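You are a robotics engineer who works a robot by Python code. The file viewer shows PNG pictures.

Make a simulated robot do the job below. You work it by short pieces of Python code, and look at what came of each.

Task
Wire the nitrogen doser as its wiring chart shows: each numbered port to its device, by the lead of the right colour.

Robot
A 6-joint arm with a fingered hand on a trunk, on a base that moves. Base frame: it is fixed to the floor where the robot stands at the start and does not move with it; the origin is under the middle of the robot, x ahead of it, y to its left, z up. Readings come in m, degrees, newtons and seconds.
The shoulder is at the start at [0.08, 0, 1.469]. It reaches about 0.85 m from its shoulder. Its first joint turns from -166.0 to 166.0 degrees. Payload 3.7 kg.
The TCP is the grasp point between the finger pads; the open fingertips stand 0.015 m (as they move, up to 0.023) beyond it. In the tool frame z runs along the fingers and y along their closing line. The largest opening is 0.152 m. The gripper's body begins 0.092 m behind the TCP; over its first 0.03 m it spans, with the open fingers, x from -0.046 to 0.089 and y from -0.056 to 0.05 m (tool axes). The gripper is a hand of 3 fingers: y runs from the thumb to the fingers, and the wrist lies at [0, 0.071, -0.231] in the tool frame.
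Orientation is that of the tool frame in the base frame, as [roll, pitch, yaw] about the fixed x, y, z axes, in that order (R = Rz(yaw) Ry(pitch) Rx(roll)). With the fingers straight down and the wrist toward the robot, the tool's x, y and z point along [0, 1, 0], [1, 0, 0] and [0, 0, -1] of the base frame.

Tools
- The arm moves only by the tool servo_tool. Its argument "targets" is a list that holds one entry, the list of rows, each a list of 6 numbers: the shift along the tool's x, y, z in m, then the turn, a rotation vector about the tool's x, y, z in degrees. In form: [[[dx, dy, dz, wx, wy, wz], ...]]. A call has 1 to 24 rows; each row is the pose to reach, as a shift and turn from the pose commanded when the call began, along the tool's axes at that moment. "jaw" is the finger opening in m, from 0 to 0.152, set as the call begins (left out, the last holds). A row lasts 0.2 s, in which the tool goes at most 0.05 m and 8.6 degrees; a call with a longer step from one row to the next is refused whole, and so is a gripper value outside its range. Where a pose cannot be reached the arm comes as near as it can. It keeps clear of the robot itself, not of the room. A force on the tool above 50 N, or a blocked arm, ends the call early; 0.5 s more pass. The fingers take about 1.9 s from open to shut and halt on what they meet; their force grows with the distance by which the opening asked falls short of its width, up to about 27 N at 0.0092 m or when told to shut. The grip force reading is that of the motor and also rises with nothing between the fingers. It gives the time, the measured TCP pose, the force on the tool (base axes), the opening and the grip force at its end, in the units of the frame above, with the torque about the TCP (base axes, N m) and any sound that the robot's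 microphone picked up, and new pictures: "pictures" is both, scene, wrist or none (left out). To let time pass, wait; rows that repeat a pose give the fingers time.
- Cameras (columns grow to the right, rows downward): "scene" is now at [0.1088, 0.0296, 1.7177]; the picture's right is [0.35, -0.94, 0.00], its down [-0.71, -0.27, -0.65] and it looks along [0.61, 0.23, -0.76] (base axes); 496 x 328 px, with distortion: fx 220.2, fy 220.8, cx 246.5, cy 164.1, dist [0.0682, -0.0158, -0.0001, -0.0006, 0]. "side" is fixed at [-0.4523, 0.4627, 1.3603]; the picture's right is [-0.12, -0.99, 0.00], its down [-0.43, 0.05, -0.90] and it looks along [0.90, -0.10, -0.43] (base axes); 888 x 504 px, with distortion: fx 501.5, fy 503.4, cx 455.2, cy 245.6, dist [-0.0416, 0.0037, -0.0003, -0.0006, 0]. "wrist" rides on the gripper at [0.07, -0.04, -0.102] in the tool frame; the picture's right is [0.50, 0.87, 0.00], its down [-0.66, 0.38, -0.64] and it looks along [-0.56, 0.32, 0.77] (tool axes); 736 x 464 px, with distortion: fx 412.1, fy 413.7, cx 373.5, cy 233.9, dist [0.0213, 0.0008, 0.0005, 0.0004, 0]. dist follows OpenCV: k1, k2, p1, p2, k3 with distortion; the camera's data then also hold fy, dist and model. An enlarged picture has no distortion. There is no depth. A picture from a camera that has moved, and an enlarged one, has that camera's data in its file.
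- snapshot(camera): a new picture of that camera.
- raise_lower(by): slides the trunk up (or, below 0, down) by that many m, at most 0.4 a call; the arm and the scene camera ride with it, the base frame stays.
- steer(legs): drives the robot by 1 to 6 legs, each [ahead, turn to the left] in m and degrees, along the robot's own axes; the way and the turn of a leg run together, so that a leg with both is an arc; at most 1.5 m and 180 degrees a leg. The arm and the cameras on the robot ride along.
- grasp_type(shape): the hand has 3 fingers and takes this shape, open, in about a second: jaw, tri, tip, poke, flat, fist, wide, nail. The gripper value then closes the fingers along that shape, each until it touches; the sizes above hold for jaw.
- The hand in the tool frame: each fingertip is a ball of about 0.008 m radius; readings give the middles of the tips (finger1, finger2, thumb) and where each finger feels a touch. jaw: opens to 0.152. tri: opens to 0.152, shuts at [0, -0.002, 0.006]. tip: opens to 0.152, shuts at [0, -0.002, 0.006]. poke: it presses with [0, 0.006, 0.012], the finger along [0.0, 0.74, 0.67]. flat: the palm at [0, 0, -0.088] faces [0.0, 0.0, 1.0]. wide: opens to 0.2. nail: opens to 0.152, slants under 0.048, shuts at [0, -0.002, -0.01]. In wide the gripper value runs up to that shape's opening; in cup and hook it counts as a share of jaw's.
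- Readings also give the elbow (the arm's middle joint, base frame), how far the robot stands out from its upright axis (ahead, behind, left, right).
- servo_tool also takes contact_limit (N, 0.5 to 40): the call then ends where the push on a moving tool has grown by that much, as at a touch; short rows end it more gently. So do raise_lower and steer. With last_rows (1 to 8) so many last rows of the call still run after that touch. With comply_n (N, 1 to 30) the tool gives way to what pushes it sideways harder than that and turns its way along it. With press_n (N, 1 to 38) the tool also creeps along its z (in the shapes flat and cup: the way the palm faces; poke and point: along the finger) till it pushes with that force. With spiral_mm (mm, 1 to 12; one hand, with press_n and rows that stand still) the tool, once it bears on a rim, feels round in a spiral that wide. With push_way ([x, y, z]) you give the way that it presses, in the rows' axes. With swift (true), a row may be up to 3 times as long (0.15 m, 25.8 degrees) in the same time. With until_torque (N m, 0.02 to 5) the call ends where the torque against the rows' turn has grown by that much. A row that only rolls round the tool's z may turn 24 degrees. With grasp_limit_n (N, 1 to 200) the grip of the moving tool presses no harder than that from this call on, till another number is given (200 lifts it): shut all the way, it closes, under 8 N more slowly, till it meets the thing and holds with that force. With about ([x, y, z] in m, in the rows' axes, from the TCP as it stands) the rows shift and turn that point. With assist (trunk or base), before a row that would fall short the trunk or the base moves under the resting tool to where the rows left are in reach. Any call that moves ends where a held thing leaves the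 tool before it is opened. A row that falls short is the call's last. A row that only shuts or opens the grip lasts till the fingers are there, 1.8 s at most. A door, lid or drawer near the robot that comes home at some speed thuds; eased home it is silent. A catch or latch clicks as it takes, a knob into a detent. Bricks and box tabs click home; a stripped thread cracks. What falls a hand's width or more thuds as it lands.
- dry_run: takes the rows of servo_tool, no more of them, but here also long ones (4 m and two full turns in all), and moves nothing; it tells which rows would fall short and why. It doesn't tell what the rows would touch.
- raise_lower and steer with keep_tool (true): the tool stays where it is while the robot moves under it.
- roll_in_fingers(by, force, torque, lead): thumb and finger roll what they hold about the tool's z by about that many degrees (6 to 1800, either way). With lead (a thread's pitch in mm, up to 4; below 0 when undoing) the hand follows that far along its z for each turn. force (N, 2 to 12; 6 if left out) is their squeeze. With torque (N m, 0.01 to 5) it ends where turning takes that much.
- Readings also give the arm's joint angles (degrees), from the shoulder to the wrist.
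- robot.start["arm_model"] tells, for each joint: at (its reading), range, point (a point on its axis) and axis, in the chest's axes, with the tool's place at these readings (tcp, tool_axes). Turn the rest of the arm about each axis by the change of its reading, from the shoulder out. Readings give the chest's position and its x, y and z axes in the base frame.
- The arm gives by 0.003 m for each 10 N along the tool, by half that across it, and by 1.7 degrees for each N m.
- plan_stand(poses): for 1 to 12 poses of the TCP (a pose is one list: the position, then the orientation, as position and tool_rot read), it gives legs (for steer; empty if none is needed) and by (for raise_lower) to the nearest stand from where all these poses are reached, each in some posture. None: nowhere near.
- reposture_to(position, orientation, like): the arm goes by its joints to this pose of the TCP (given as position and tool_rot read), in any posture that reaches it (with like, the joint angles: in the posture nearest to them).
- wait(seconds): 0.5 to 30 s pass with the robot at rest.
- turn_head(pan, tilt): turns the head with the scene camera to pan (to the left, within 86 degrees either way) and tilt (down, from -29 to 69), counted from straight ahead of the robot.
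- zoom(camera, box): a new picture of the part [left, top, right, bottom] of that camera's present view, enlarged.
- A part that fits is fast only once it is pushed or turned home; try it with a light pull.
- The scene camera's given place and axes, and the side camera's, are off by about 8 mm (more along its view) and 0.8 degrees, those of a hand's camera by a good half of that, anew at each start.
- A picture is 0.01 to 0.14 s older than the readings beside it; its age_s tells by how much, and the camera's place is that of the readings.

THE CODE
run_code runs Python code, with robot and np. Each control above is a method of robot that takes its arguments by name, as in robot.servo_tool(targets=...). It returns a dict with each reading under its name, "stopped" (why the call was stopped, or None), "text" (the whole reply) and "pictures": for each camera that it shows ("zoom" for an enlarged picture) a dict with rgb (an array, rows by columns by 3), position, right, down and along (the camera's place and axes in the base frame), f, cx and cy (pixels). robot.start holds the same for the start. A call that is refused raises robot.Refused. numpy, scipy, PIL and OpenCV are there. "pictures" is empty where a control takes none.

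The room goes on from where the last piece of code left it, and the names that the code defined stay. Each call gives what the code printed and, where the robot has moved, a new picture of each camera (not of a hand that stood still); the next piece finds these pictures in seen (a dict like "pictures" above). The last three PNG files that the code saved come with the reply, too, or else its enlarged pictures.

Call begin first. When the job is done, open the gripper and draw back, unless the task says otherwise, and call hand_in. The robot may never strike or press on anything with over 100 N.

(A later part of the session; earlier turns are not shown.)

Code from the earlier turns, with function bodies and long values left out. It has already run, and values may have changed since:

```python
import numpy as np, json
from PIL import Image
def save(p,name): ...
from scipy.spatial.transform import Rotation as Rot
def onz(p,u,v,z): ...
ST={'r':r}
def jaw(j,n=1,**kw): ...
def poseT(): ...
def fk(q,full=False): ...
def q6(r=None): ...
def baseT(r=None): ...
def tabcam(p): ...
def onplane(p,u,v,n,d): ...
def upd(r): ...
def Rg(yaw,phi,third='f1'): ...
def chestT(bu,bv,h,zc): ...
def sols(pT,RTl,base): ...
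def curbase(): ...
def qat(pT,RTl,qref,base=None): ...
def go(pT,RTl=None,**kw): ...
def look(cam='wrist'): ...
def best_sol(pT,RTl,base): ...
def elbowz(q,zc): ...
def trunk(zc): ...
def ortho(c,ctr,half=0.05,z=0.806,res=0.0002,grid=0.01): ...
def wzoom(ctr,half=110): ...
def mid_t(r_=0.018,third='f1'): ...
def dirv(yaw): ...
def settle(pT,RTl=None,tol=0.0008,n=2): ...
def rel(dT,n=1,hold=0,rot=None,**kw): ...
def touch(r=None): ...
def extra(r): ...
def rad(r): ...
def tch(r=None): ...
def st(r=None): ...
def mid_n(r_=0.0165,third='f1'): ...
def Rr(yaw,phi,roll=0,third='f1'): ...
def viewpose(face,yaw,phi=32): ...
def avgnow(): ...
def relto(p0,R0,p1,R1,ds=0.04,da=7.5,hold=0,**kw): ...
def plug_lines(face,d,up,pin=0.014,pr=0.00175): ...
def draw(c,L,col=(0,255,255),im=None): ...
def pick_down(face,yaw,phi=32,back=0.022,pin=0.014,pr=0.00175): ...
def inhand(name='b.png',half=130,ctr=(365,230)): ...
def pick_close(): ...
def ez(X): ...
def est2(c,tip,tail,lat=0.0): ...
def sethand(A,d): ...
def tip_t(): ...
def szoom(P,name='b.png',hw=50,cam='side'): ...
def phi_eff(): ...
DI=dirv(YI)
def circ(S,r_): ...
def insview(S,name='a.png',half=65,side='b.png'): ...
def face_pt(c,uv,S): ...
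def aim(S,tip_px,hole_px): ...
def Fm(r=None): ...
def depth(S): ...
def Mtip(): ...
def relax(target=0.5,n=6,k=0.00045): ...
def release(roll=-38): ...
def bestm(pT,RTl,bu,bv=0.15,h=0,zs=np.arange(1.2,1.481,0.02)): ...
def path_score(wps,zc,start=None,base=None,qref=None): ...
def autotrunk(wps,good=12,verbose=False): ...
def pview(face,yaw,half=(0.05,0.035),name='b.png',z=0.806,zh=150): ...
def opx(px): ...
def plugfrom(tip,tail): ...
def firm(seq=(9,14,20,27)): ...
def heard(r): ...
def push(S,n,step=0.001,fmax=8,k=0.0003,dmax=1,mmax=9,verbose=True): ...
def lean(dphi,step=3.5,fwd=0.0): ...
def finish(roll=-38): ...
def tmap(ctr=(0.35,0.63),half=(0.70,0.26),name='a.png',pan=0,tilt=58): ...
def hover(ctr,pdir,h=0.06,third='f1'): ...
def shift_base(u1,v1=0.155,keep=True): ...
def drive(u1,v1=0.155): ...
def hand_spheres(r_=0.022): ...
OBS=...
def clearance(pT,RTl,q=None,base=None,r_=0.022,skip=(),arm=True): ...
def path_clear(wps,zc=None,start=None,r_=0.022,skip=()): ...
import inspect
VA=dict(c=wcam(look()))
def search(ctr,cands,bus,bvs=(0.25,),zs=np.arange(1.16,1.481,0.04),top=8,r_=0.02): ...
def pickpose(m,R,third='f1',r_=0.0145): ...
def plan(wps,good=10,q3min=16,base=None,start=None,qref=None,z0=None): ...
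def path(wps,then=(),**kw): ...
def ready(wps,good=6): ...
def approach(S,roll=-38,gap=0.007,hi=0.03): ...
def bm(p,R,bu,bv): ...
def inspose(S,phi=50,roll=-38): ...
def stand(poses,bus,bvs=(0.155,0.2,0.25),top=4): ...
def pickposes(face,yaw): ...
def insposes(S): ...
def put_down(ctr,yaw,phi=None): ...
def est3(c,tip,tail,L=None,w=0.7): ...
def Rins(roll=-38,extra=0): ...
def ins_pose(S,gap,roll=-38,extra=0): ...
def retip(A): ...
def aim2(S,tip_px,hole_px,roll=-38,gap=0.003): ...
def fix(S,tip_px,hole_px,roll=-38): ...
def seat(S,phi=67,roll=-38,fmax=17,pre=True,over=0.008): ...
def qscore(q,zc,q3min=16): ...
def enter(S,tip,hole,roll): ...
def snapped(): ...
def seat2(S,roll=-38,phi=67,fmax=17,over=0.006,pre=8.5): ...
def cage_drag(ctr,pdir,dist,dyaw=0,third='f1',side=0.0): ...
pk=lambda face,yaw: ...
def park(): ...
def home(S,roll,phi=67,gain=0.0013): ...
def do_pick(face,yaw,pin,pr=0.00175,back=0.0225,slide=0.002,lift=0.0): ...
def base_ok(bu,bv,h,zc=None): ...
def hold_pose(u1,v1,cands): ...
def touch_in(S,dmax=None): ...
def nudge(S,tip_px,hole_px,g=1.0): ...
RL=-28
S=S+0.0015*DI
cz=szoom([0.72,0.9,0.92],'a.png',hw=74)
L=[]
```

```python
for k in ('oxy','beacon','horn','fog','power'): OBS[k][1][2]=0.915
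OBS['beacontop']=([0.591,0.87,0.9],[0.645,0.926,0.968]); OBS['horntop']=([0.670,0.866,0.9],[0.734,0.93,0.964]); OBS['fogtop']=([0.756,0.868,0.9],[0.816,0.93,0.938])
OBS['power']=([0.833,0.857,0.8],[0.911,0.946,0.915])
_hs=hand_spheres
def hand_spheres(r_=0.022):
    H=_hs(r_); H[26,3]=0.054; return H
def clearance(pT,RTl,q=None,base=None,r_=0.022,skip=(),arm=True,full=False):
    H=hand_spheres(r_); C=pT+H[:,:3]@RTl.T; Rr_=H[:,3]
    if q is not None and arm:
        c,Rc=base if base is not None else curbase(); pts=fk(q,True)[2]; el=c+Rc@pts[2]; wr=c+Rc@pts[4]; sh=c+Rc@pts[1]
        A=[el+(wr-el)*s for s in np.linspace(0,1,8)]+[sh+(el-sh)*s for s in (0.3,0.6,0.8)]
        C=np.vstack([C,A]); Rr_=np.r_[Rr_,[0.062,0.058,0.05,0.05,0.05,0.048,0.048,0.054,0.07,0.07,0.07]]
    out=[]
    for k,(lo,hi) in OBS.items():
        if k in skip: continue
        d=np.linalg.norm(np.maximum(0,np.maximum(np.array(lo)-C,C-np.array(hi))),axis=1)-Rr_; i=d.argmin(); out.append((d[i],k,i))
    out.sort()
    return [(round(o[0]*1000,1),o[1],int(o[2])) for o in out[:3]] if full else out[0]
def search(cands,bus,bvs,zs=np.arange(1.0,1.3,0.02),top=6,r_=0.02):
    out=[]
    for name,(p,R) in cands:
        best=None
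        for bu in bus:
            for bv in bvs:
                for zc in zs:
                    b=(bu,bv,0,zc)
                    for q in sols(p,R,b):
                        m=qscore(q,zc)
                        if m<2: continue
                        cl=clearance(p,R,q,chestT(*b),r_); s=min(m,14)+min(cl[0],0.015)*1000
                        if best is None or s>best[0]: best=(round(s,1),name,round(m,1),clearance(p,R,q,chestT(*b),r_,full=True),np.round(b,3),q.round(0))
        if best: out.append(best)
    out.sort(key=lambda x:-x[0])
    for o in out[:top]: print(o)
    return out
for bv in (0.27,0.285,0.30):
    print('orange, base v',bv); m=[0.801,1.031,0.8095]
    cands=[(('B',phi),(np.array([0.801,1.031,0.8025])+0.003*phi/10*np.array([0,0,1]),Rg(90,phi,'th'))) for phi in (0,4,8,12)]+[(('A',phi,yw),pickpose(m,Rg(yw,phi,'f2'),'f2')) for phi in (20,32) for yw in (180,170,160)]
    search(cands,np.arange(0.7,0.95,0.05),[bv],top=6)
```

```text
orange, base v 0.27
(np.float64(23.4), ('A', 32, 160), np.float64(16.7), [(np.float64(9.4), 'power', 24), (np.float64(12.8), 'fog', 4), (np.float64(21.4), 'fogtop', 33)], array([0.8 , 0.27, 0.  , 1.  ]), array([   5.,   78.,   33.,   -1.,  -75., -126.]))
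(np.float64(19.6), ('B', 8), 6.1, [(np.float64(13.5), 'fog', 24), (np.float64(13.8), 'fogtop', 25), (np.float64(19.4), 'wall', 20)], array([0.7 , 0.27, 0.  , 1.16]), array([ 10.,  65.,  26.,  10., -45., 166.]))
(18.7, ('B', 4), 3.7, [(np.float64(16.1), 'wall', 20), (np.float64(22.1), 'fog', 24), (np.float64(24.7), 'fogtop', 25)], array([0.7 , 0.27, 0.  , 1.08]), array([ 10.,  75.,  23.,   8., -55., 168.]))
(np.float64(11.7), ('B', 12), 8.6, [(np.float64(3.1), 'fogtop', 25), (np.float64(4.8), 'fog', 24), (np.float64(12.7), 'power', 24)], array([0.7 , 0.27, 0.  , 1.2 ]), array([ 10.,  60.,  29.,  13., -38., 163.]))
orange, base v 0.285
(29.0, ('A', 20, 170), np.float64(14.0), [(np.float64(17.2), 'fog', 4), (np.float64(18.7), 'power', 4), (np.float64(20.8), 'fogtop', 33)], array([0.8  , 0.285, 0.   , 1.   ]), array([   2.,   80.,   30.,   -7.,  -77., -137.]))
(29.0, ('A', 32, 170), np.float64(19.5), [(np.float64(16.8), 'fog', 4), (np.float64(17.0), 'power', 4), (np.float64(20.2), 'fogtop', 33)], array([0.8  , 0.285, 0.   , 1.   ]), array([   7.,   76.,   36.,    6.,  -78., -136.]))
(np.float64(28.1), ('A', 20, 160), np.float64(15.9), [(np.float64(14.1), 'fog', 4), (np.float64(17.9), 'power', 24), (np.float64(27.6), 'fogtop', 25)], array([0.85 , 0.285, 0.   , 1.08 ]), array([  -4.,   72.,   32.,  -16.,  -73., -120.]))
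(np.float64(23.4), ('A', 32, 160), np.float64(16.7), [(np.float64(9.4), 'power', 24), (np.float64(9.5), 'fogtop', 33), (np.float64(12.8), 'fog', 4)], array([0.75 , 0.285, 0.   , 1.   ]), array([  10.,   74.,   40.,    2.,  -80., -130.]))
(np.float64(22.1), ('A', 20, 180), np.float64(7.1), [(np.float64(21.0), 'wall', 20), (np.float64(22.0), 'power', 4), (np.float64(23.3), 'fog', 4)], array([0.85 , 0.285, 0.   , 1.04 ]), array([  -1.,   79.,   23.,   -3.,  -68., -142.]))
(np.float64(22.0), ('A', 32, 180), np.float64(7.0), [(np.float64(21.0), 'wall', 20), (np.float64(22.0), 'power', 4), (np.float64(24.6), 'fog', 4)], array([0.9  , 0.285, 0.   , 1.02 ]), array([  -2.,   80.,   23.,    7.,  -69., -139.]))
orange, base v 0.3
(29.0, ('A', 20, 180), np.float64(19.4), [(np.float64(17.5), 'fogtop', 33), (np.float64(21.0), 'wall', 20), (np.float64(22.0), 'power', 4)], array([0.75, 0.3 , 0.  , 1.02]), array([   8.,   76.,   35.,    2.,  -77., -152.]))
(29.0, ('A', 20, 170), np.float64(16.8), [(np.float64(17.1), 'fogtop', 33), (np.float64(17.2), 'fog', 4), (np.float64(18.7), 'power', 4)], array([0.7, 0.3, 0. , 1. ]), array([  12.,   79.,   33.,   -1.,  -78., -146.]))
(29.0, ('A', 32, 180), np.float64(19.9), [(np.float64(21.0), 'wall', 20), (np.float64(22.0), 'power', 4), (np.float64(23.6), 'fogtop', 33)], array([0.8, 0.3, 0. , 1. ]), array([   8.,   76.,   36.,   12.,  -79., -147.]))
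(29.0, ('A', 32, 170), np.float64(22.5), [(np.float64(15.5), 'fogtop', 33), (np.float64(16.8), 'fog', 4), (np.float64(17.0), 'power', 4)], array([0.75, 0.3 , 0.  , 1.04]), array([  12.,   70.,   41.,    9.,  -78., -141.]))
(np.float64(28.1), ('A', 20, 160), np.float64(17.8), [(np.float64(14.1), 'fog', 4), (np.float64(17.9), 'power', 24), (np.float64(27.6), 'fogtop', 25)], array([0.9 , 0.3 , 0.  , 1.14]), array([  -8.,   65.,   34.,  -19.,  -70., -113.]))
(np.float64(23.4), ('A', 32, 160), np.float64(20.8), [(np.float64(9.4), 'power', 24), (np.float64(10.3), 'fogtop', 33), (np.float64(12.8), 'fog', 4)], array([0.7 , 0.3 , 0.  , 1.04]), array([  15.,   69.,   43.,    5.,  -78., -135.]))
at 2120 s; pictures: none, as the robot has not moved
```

```python
drive(0.83,0.15)
log=[]
for i in range(7):
    t0=ST['r']['t']; v0=baseT()[1]; r=upd(robot.steer(legs=[[0.018,0]]))
    log.append((round(v0,3),round(baseT()[1],3),round(r['t']-t0,1),r['stopped']))
    if r['stopped']: break
print(log); print(r['text'][-400:])
```

```text
t=2130.3 T=[0.7708 0.7185 1.0611] F=[-0.3  0.2 -1.2] w=0.0249 gf=0.0 J=[-4.9, 14.1, 0.0, 120.5, 22.0, -105.6, 50.6] [0.834 0.148 0.   ]
[(np.float64(0.148), np.float64(0.166), 0.7, None), (np.float64(0.166), np.float64(0.183), 1.4, None), (np.float64(0.183), np.float64(0.201), 1.4, None), (np.float64(0.201), np.float64(0.217), 1.3, None), (np.float64(0.217), np.float64(0.238), 1.4, None), (np.float64(0.238), np.float64(0.257), 1.3, None), (np.float64(0.257), np.float64(0.272), 1.4, None)]
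 -0.0218, -0.0105]]
joint angles: [-4.8, 14.1, 0.0, 120.5, 22.0, -105.6, 50.6]
elbow: [0.9432, -0.1069, 1.0747]
trunk travel left (down, up): [-0.757, 0.083]
robot x, y, heading: [0.8331, -0.2749, 53.8]
stands out: [0.597, 0.268, 0.304, 0.304]
chest position: [0.8313, -0.2696, 1.3964]
chest axes: [[0.5922, 0.8058, -0.0011], [-0.8058, 0.5922, 0.0], [0.0007, 0.0009, 1.0]]
head pan, tilt: [0.1, 57.9]
at 2139 s; pictures: scene, wrist, side
```

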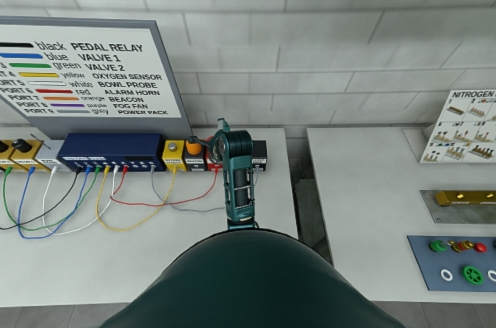

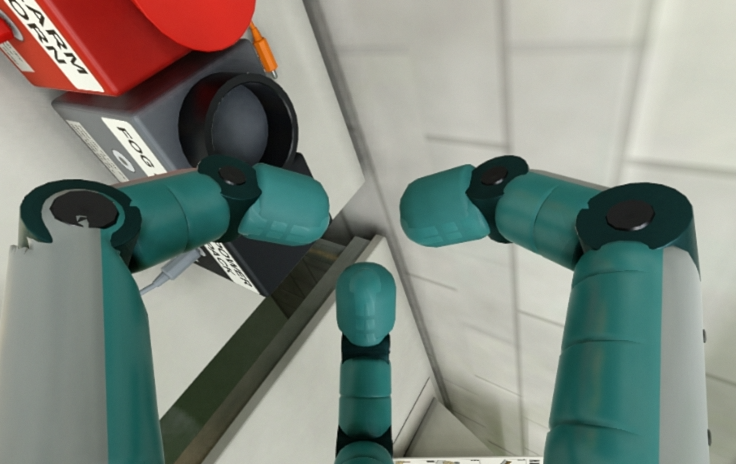

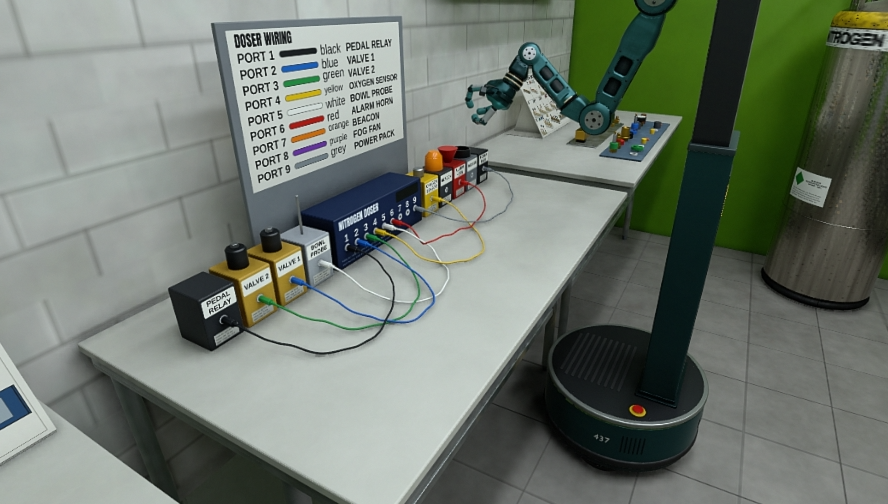

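```python
z_=robot.zoom(camera='side',box=[470,310,640,440])['pictures']['zoom']; s1=tabcam(z_); VA['s4']=s1
im=np.asarray(z_['rgb']).astype(float); im=np.clip(255*(im/255)**0.55,0,255).astype(np.uint8); Image.fromarray(im).save('a.png')
bu,bv,_=baseT(); a=np.linspace(0,2*np.pi,60)
L=[np.c_[bu+0.268*np.cos(a),bv+0.268*np.sin(a),np.full(60,z)] for z in (0.05,0.25)]
Image.fromarray(draw(s1,L,im=im.copy())).save('b.png'); print(im.shape,s1['position'])
```

```text
(505, 888, 3) [-0.6384  0.1051  1.3603]
at 2139 s; pictures: a.png, b.png
```

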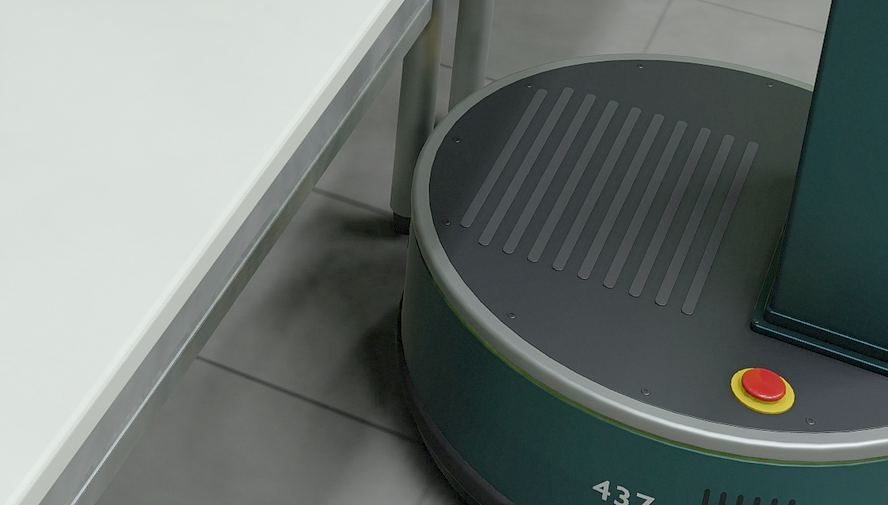

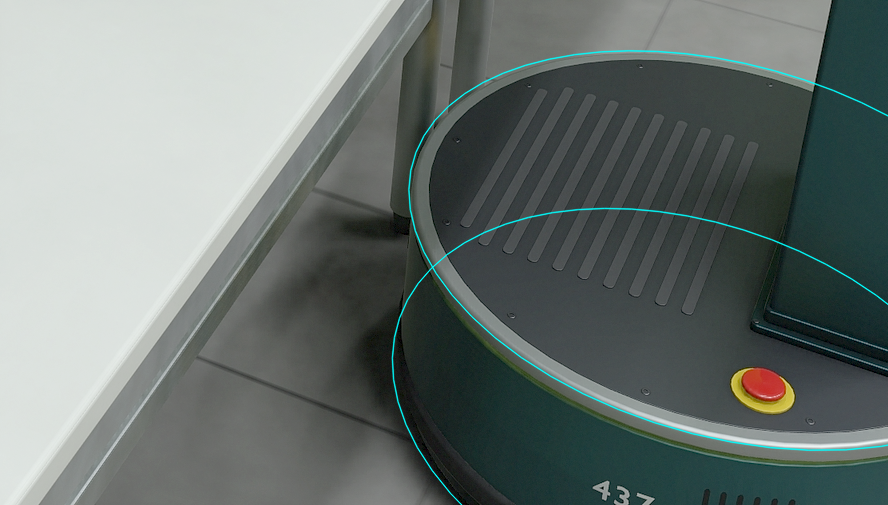

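```python
U=np.array([1.,0,0]); F_=onz(s1,402,233,0); print('foot',F_.round(3))
for px in [(432,8),(430,22),(405,55)]: print(px,onplane(s1,*px,U,F_[0]).round(3), onplane(s1,*px,np.array([0,1.,0]),F_[1]-0.02).round(3))
for px in [(75,503),(100,490),(200,345),(310,195)]: print(px,onplane(s1,*px,np.array([0,1.,0]),F_[1]-0.02).round(3))
z_=robot.zoom(camera='side',box=[500,270,600,370])['pictures']['zoom']; s2=tabcam(z_); VA['s5']=s2
im=np.asarray(z_['rgb']).astype(float); im=np.clip(255*(im/255)**0.55,0,255).astype(np.uint8); Image.fromarray(im).save('a.png')
```

```text
foot [0.98  0.598 0.   ]
(432, 8) [0.98  0.589 0.291] [0.941 0.578 0.316]
(430, 22) [0.98  0.59  0.273] [0.939 0.578 0.301]
(405, 55) [0.98  0.613 0.225] [0.868 0.578 0.304]
(75, 503) [0.216 0.578 0.32 ]
(100, 490) [0.253 0.578 0.299]
(200, 345) [0.416 0.578 0.303]
(310, 195) [0.635 0.578 0.297]
at 2139 s; pictures: a.png
```

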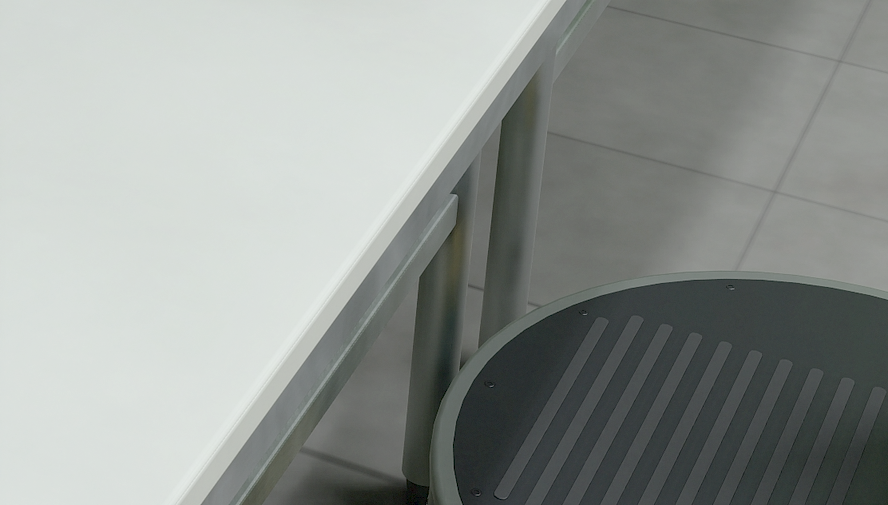

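```python
r=upd(robot.steer(legs=[[0.022,0]])); print(baseT(),r['stopped'])
ZG=np.arange(1.0,1.471,0.02)
src=inspect.getsource(plan).replace("def plan(wps,good=10,","def plan(wps,good=10,clear=None,").replace("Sc[i,j]=qscore(q,zs[j],q3min)","Sc[i,j]=qscore(q,zs[j],q3min) if clear is None else min(qscore(q,zs[j],q3min),(clearance(p,R,q,(np.array([c[0],c[1],zs[j]]),Rc),r_=RAD[0])[0]-clear)*1000+1.5)")
RAD=[0.022]; exec(src)
def cpath(wps,clear=0.008,dry=False,**kw):
    worst,steps,last=plan(wps,clear=clear)
    if dry or worst<1.5: print('worst',round(worst,1),'last',round(last,1),[round(s[1],2) if s[0]=='z' else s[1].round(3).tolist() for s in steps])
    if dry: return steps
    if worst<1.5: raise RuntimeError('no path')
    for s in steps:
        if s[0]=='z': trunk(s[1])
        else:
            r=go(s[1],s[2],quiet=True,**kw)
            if r['stopped']: raise RuntimeError(r['stopped'])
def pinch_pose(m,yaw,phi=32,third='f2',roll=0):
    R=Rr(yaw,phi,roll,third); return np.array(m)-R@mid_n(0.0145,third),R
RB=Rg(180,32,'f2'); mO=np.array([0.81,1.031,0.809])
Rm=Rg(90,40,'f1')@Rot.from_rotvec([0,0,-np.pi/3]).as_matrix()
print(np.degrees(Rot.from_matrix(Rm.T@Rg(90,40,'f2')).as_rotvec()))
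pO=pinch_pose(mO,180)[0]
wO=[([0.80,0.86,1.06],Rm),([0.82,0.90,1.05],Rg(95,36,'f2')),([0.82,0.98,1.03],Rg(150,32,'f2')),(pO+[0,0,0.19],RB),(pO+[0,0,0.07],RB)]
_=cpath(wO,dry=True); _=cpath(wO+[(pO,RB)],dry=True)
```

```text
(np.float64(0.8290455297941809), np.float64(0.2980487032823427), np.float64(0.0)) None
[ -0.   0. -60.]
worst -11.3 last 11.7 [np.float64(1.46), [0.8, 0.86, 1.06], [0.82, 0.9, 1.05], [0.82, 0.98, 1.03], np.float64(1.18), [0.799, 1.031, 0.994], [0.799, 1.031, 0.874]]
worst -11.3 last 9.0 [np.float64(1.46), [0.8, 0.86, 1.06], [0.82, 0.9, 1.05], [0.82, 0.98, 1.03], [0.816, 0.99, 1.023], np.float64(1.12), [0.799, 1.031, 0.994], [0.799, 1.031, 0.874], [0.799, 1.031, 0.804]]
at 2141 s; pictures: scene, wrist, side
```

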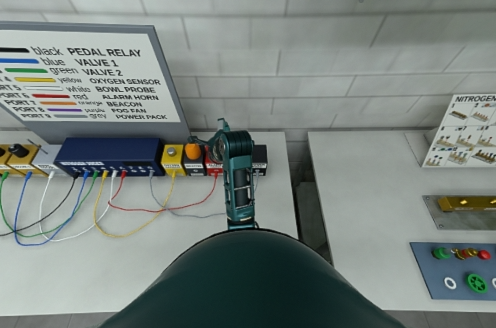

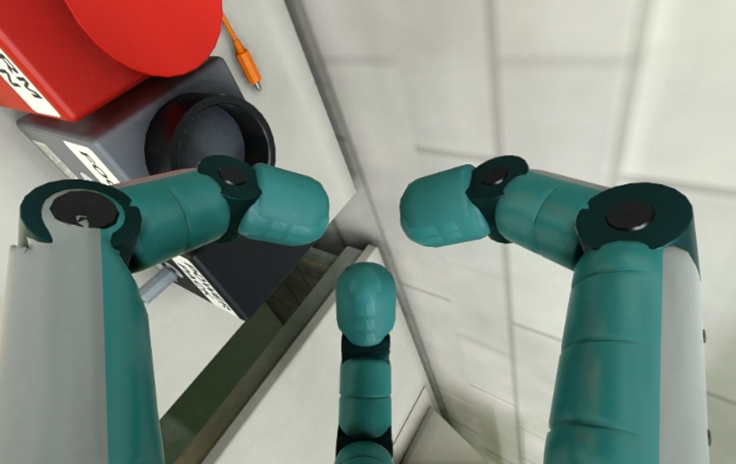

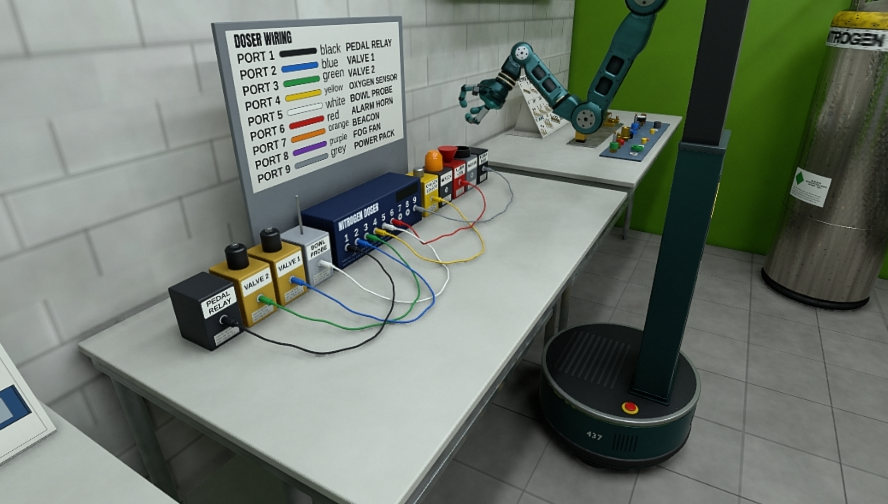

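```python
sp=lambda a:Rot.from_rotvec([0,0,np.radians(a)]).as_matrix()
for f in (55,65,75):
    wO=[([0.80,0.93,1.08],Rg(90,f,'f1')@sp(-60)),([0.82,0.95,1.07],Rg(95,45,'f2')),([0.82,0.99,1.03],Rg(150,32,'f2')),(pO+[0,0,0.19],RB),(pO+[0,0,0.07],RB)]
    print(f); _=cpath(wO,dry=True)
```

```text
55
worst 7.1 last 11.7 [np.float64(1.46), [0.8, 0.93, 1.08], [0.82, 0.95, 1.07], [0.82, 0.99, 1.03], np.float64(1.18), [0.799, 1.031, 0.994], [0.799, 1.031, 0.874]]
65
worst 9.5 last 11.7 [np.float64(1.44), [0.8, 0.93, 1.08], [0.82, 0.95, 1.07], [0.82, 0.99, 1.03], np.float64(1.18), [0.799, 1.031, 0.994], [0.799, 1.031, 0.874]]
75
worst 8.6 last 11.7 [[0.8, 0.93, 1.08], [0.82, 0.95, 1.07], [0.82, 0.99, 1.03], np.float64(1.18), [0.799, 1.031, 0.994], [0.799, 1.031, 0.874]]
at 2141 s; pictures: none, as the robot has not moved
```

```python
wO=[([0.80,0.93,1.08],Rg(90,65,'f1')@sp(-60)),([0.82,0.95,1.07],Rg(95,45,'f2')),([0.82,0.99,1.03],Rg(150,32,'f2')),(pO+[0,0,0.19],RB),(pO+[0,0,0.07],RB)]
cpath(wO[:2],ds=0.02,da=5); cpath(wO[2:],ds=0.01,da=4,contact_limit=5); st(); print(q6(),curbase()[0])
jaw(0.028,grasp_limit_n=5); pview([0.815,1.031,0],0,half=(0.05,0.04),zh=170); szoom([0.8,0.98,0.93],'a.png',hw=90)
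```

```text
p=[ 798.4 1030.9  874.8] F=[0.3 1.  0.2] w=0.0249 gf=0.1 rad=[[21.5, 21.2, 21.8], [-9.9, -9.0, -10.5]] tipsz=[877.3 893.6 878.2] touch=None  []
[   5.6   69.    28.1   11.6  -63.9 -147.7] [0.8313 0.2962 1.1812]
at 2164 s; pictures: scene, wrist, side, b.png, a.png
```

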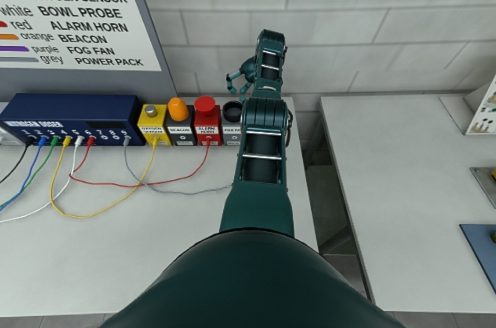

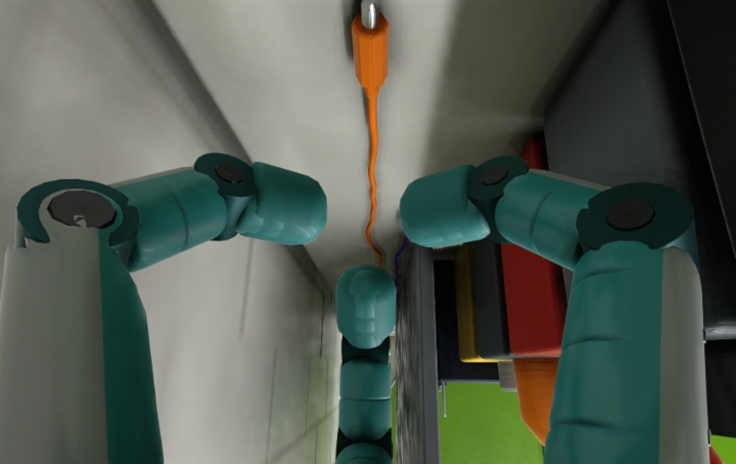

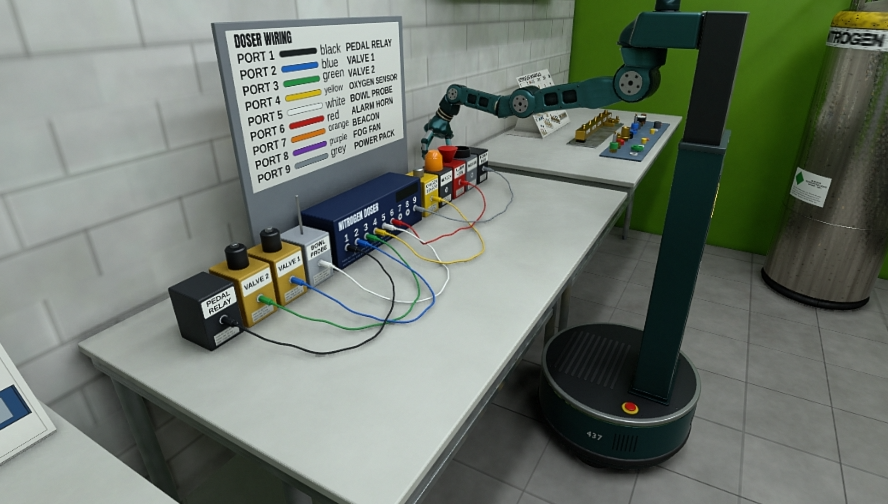

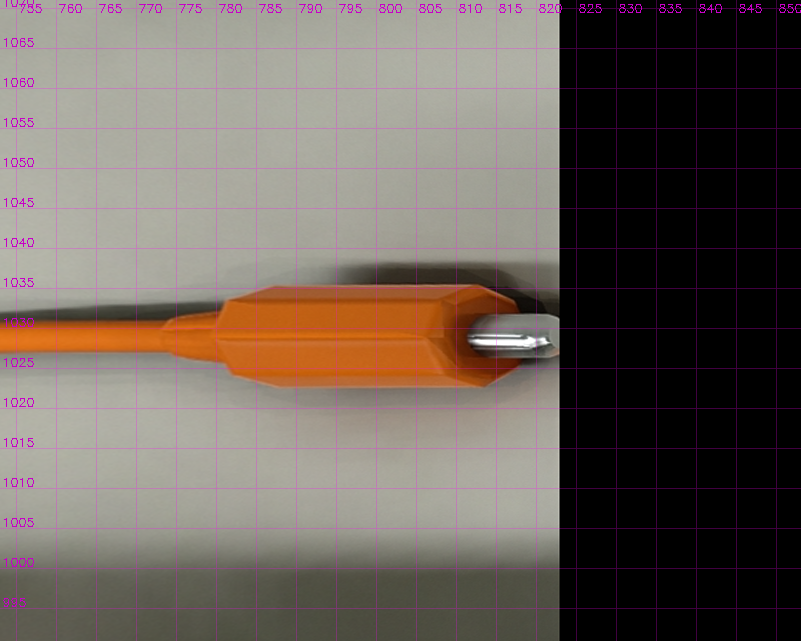

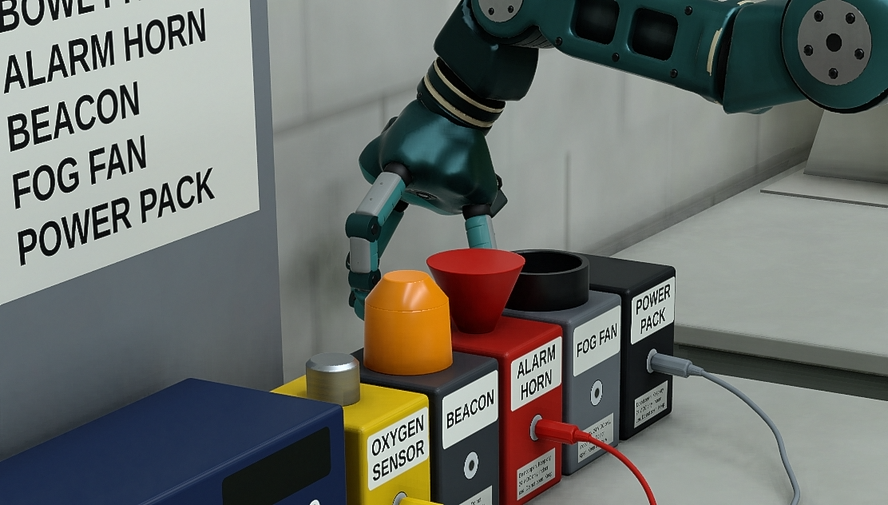

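```python
mO=np.array([0.807,1.0285,0.809]); pO=pinch_pose(mO,180)[0]
def zscan(poses,zs=np.arange(1.0,1.25,0.02),r_=0.022):
    c,Rc=curbase(); out=[]
    for z in zs:
        b=(np.array([c[0],c[1],z]),Rc); row=[]
        for p,R in poses:
            q=qat(p,R,q6(),b); row.append(None if q is None else (round(float(qscore(q,z))),round(float(clearance(p,R,q,b,r_)[0])*1000)))
        print(round(z,2),row)
zscan([poseT(),(pO-[0,0,0.004],RB),(pO+[0.1,-0.01,0.025],RB)])
```

```text
1.0 [(13, 21), (19, 19), (10, 26)]
1.02 [(16, 21), (22, 19), (12, 26)]
1.04 [(18, 21), (21, 19), (13, 26)]
1.06 [(20, 21), (20, 19), (12, 26)]
1.08 [(20, 21), (18, 19), (11, 26)]
1.1 [(20, 21), (15, 19), (8, 26)]
1.12 [(20, 21), (11, 19), (1, 26)]
1.14 [(18, 21), (0, 19), None]
1.16 [(16, 21), None, None]
1.18 [(12, 21), None, None]
1.2 [(6, 21), None, None]
1.22 [None, None, None]
1.24 [None, None, None]
at 2164 s; pictures: none, as the robot has not moved
```

```python
trunk(1.06); look()
def pinch_down(m,R,third='f2'):
    tcp=np.array([m[0],m[1],0.824])-R@mid_n(0.0145,third); p0,R0=avgnow()
    r=relto(p0,R0,tcp,R,ds=0.004,contact_limit=4)
    if r['stopped']: st(); raise RuntimeError('touch on the way')
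    r=rel([0,0,-0.020],n=10,contact_limit=3); Rn=poseT()[1]
    r=upd(robot.servo_tool(targets=[[[0,0,0,0,0,0]]*3],press_n=3.5,push_way=list(map(float,Rn.T@[0,0,-1])),pictures='wrist')); st()
    save(wzoom((365,215),130),'a.png')
pinch_down(mO,RB)
```

```text
p=[ 796.1 1029.2  807.2] F=[0.1 0.  2.8] w=0.0278 gf=0.1 rad=[[21.5, 22.7, 21.8], [-9.9, -9.5, -10.5]] tipsz=[809.7 827.3 810.6] touch=[[822.7, 991.0, 800.5], None, [822.9, 1068.0, 799.7]]  []
at 2173 s; pictures: scene, wrist, side, a.png
```

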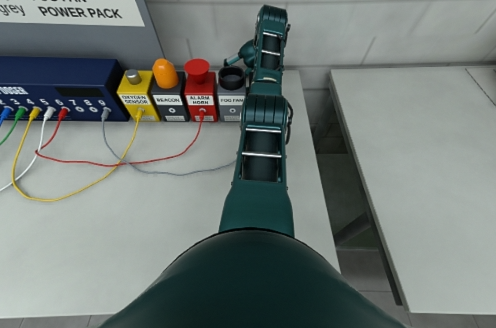

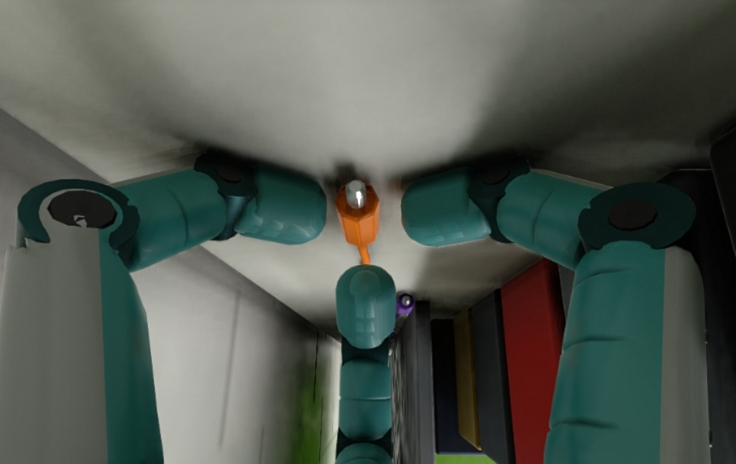

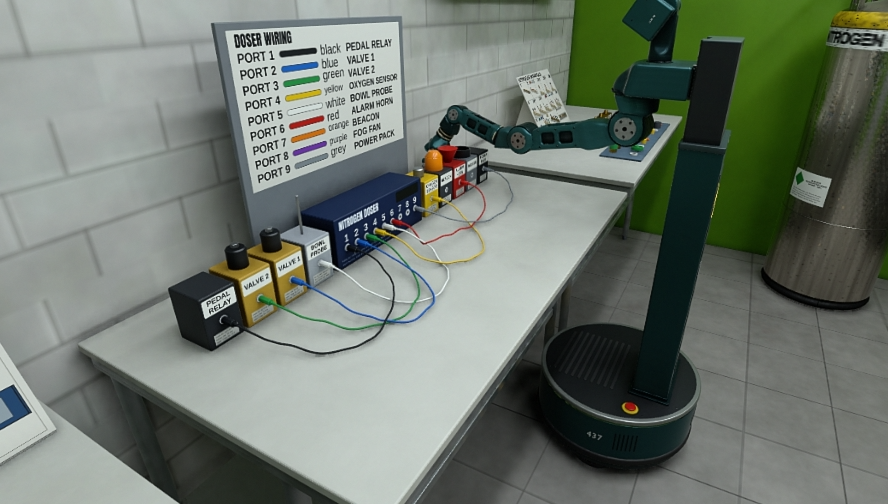

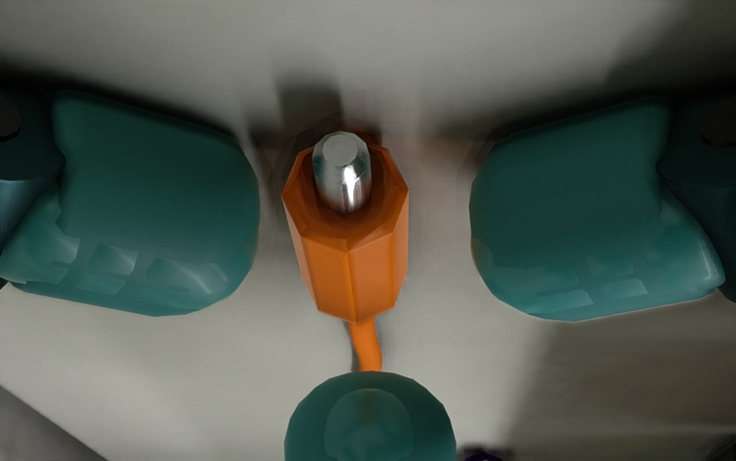

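```python
r=rel([0,0,-0.0018],hold=5,jaw=0.0,grasp_limit_n=5); st()
r=rel([0.004,0,0.02],n=5,hold=1); st()
firm((8,12)); save(wzoom((365,215),130),'a.png')
bu,bv,_=baseT()
def pp(u,v,z,yaw,phi=32): return pinch_pose([u,v,z],yaw,phi)
wL=[pp(0.90,1.025,0.835,175),pp(0.975,1.01,0.835,155),pp(0.995,0.95,0.835,120),pp(0.99,0.84,0.835,95),pp(0.975,0.72,0.84,90)]
_=cpath(wL,dry=True)
```

```text
p=[ 796.7 1027.2  806.7] F=[ 0.3 -1.1  4.2] w=0.0129 gf=4.6 rad=[[14.3, 10.5, 15.2], [-10.1, -12.1, -11.1]] tipsz=[811.6 822.5 812. ] touch=[[806.2, 1020.9, 806.5], [795.9, 1028.1, 813.0], [806.5, 1033.6, 807.2]]  []
p=[ 798.7 1029.3  824. ] F=[-1.   0.6  0.1] w=0.0127 gf=3.3 rad=[[13.9, 12.7, 14.8], [-10.2, -10.2, -9.4]] tipsz=[829.  839.4 828.1] touch=[[807.7, 1023.5, 824.4], [794.5, 1028.5, 829.8], [809.9, 1036.5, 825.6]]  []
p=[ 798.7 1027.   826. ] F=[0.  0.2 0.1] w=0.0119 gf=8.1 rad=[[13.9, 10.8, 14.7], [-10.2, -11.2, -10.7]] tipsz=[831.  841.2 831. ] touch=[[807.7, 1021.6, 826.1], [796.3, 1027.3, 831.0], [808.5, 1034.5, 826.9]]  []
worst 7.3 last 13.8 [[0.889, 1.026, 0.83], [0.965, 1.015, 0.83], [0.972, 0.999, 0.83], np.float64(1.28), [0.989, 0.96, 0.83], [0.989, 0.851, 0.83], [0.975, 0.731, 0.835]]
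at 2179 s; pictures: scene, wrist, side, a.png
```

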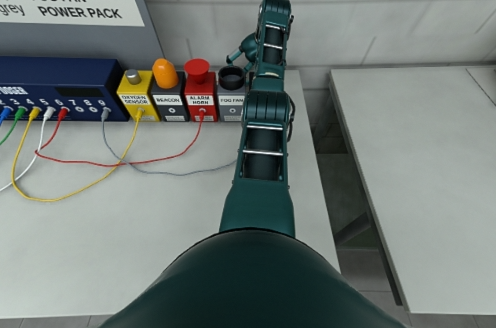

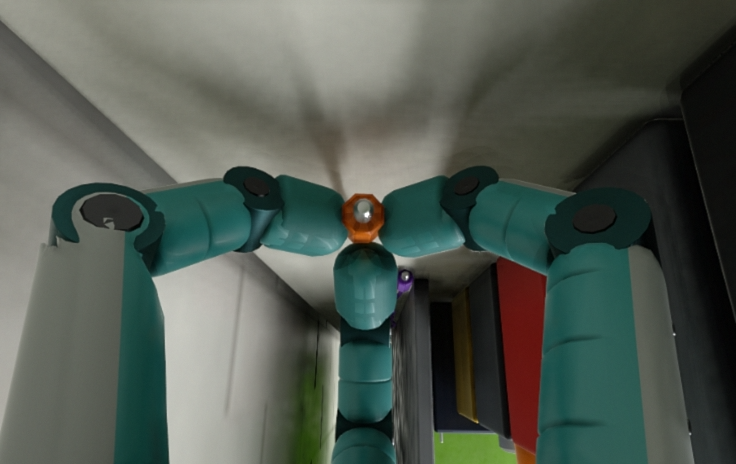

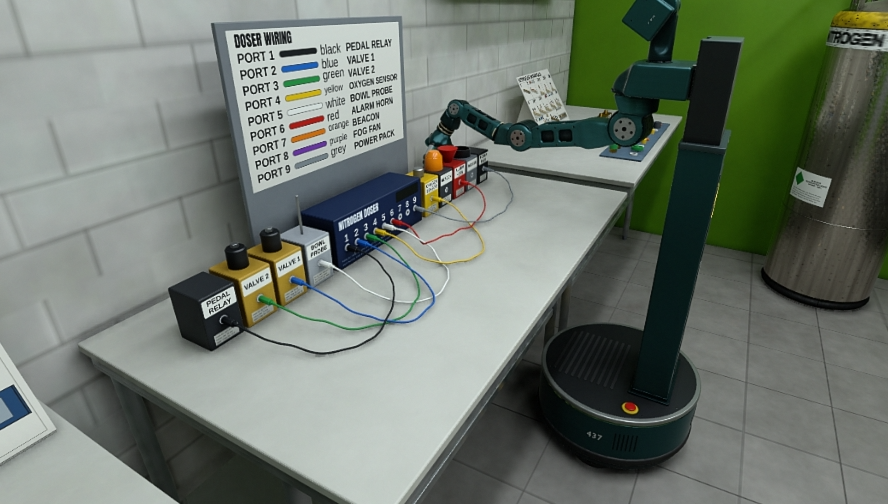

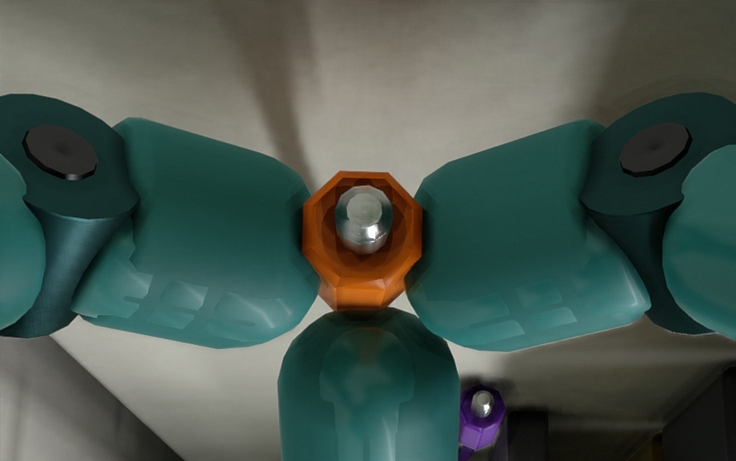

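```python
r=upd(robot.turn_head(pan=-15,tilt=0)); c1=tabcam(r['pictures']['scene']); VA['sh1']=c1
Image.fromarray(np.asarray(c1['rgb']).astype(np.uint8)).resize((992,656),Image.BICUBIC).save('a.png')
r=upd(robot.turn_head(pan=-15,tilt=-25)); c2_=tabcam(r['pictures']['scene']); VA['sh2']=c2_
Image.fromarray(np.asarray(c2_['rgb']).astype(np.uint8)).resize((992,656),Image.BICUBIC).save('b.png')
print(c1['position']); r=upd(robot.turn_head(pan=0,tilt=45))
```

```text
[0.8572 0.4231 1.393 ]
at 2184 s; pictures: scene, wrist, side, a.png, b.png
```

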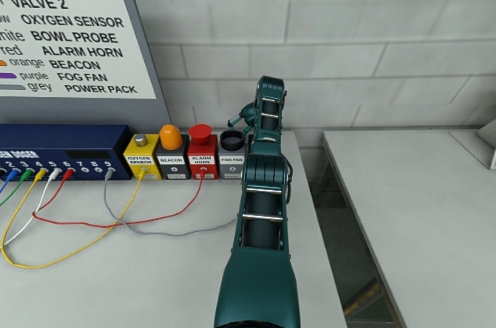

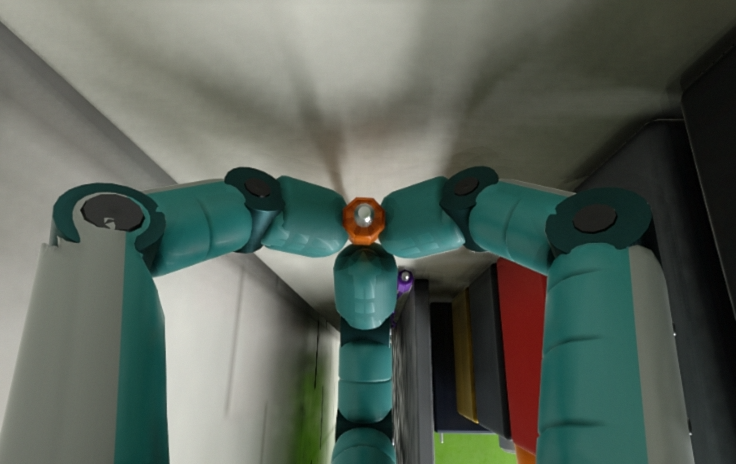

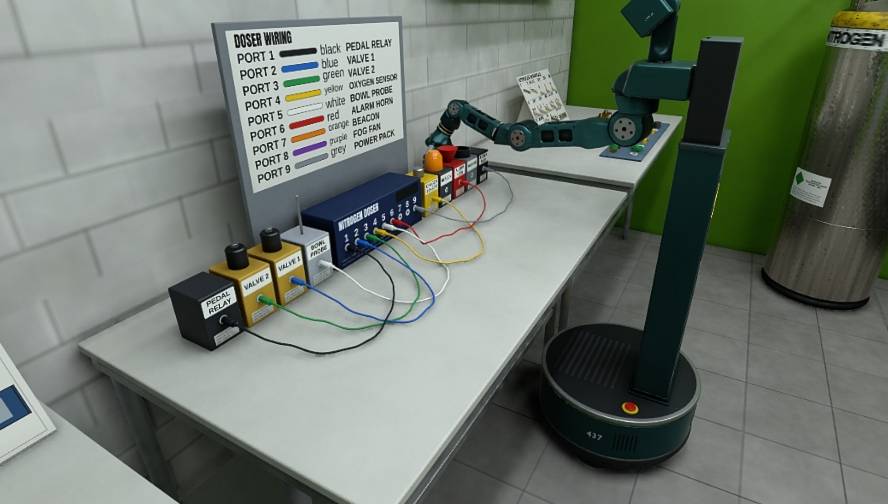

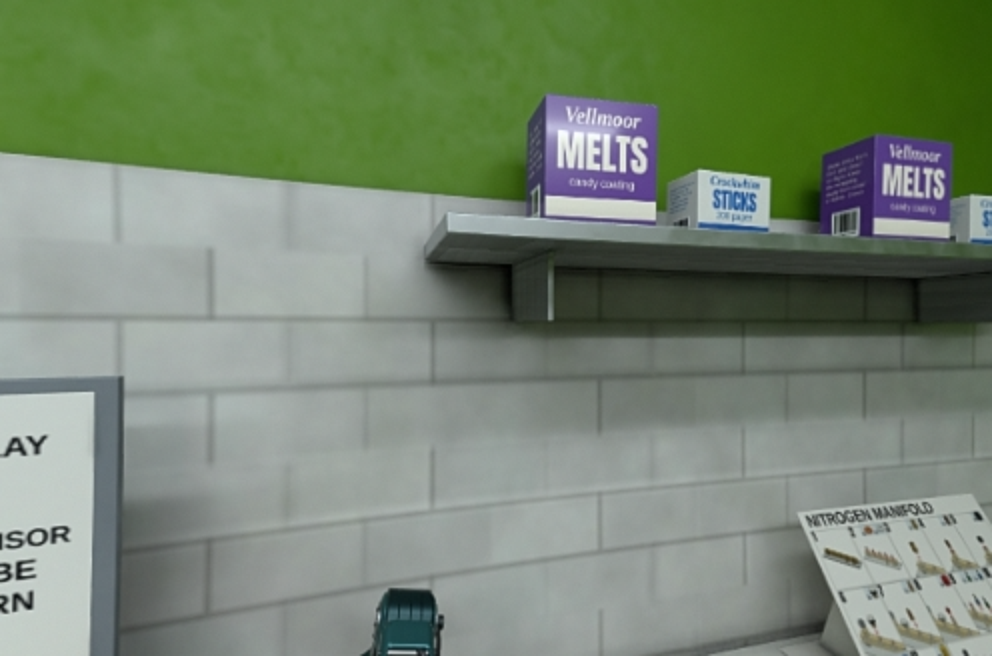

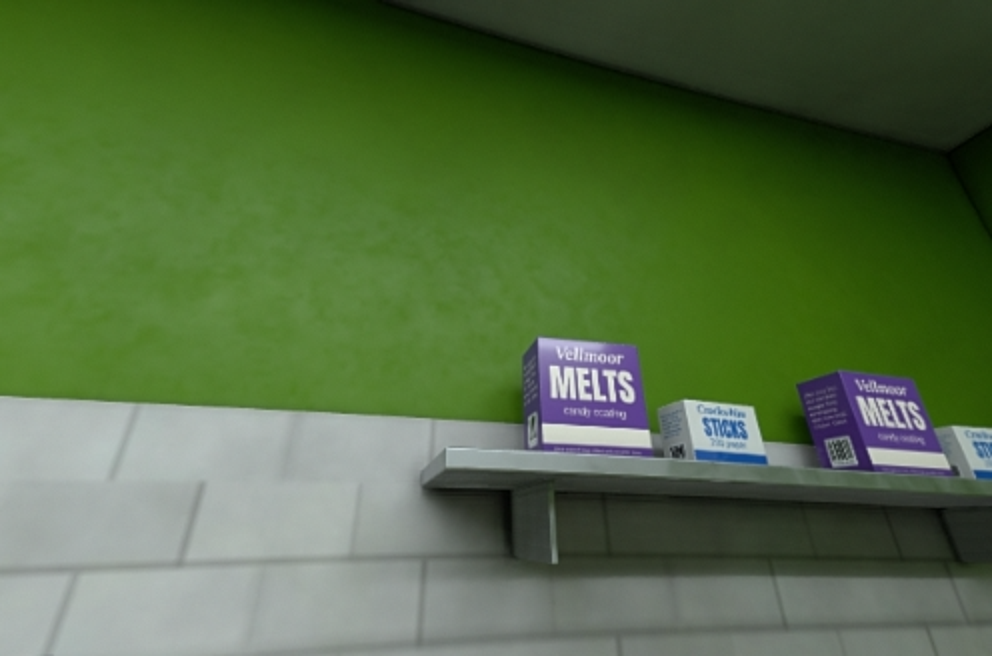

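```python
Vv=np.array([0,1.,0]); A_=onplane(c1,212.5,130.5,Vv,1.125); print('back-left bottom',A_.round(3))
print('front-left bottom',onplane(c1,224,115,U,A_[0]).round(3),onz(c1,224,115,A_[2]).round(3))
B_=onplane(c1,257,160,Vv,1.125); print('bracket',B_.round(3),onplane(c1,276,160,U,B_[0]).round(3))
print('chart top right',onplane(c1,61,188.5,Vv,0.99).round(3))
```

```text
back-left bottom [0.933 1.125 1.497]
front-left bottom [0.933 0.896 1.497] [0.933 0.895 1.497]
bracket [1.08  1.125 1.405] [1.08  0.961 1.403]
chart top right [0.603 0.99  1.341]
at 2184 s; pictures: none, as the robot has not moved
```

```python
OBS['shelf']=([0.925,0.885,1.49],[2.2,1.2,1.75]); OBS['bracket']=([1.07,0.95,1.39],[1.1,1.2,1.5])
firm((16,20))
wL=[pp(0.90,1.025,0.85,175),pp(0.93,1.02,1.02,160,35),pp(0.94,1.0,1.18,120,55),pp(0.95,0.99,1.34,100,75)]
_=cpath(wL+[pp(0.97,0.85,1.34,90,75)],dry=True)
cpath(wL[:1],ds=0.008,da=3,contact_limit=3); st(); save(look()['pictures']['wrist'],'a.png')
cpath(wL[1:2],ds=0.008,da=3,contact_limit=3); st(); save(look()['pictures']['wrist'],'b.png')
```

```text
p=[ 798.6 1027.1  825.7] F=[-0.1 -0.1 -0.1] w=0.0115 gf=14.5 rad=[[14.1, 11.0, 14.0], [-10.9, -10.5, -11.8]] tipsz=[831.1 840.4 832. ] touch=[[807.1, 1021.8, 828.1], [797.7, 1027.0, 832.6], [808.1, 1034.1, 829.4]]  []
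worst 2.9 last 2.9 [[0.889, 1.026, 0.845], [0.919, 1.024, 1.016], [0.928, 1.016, 1.12], np.float64(1.46), [0.934, 1.011, 1.18], [0.948, 1.001, 1.344], [0.97, 0.862, 1.344]]
p=[ 886.9 1027.3  843.2] F=[ 0.3 -0.2 -0.4] w=0.0115 gf=13.9 rad=[[14.1, 11.0, 14.0], [-10.9, -10.5, -11.8]] tipsz=[848.6 857.9 849.4] touch=[[894.2, 1021.1, 845.8], [884.9, 1028.4, 850.4], [896.8, 1033.6, 846.4]]  []
p=[ 920.1 1023.3 1017. ] F=[ 0.1 -0.  -0.1] w=0.0115 gf=14.5 rad=[[14.1, 11.0, 14.0], [-10.9, -10.5, -11.8]] tipsz=[1021.8 1031.9 1022.7] touch=[[926.0, 1014.3, 1019.8], [918.8, 1024.6, 1024.4], [931.9, 1026.3, 1020.0]]  []
at 2200 s; pictures: scene, wrist, side, a.png, b.png
```

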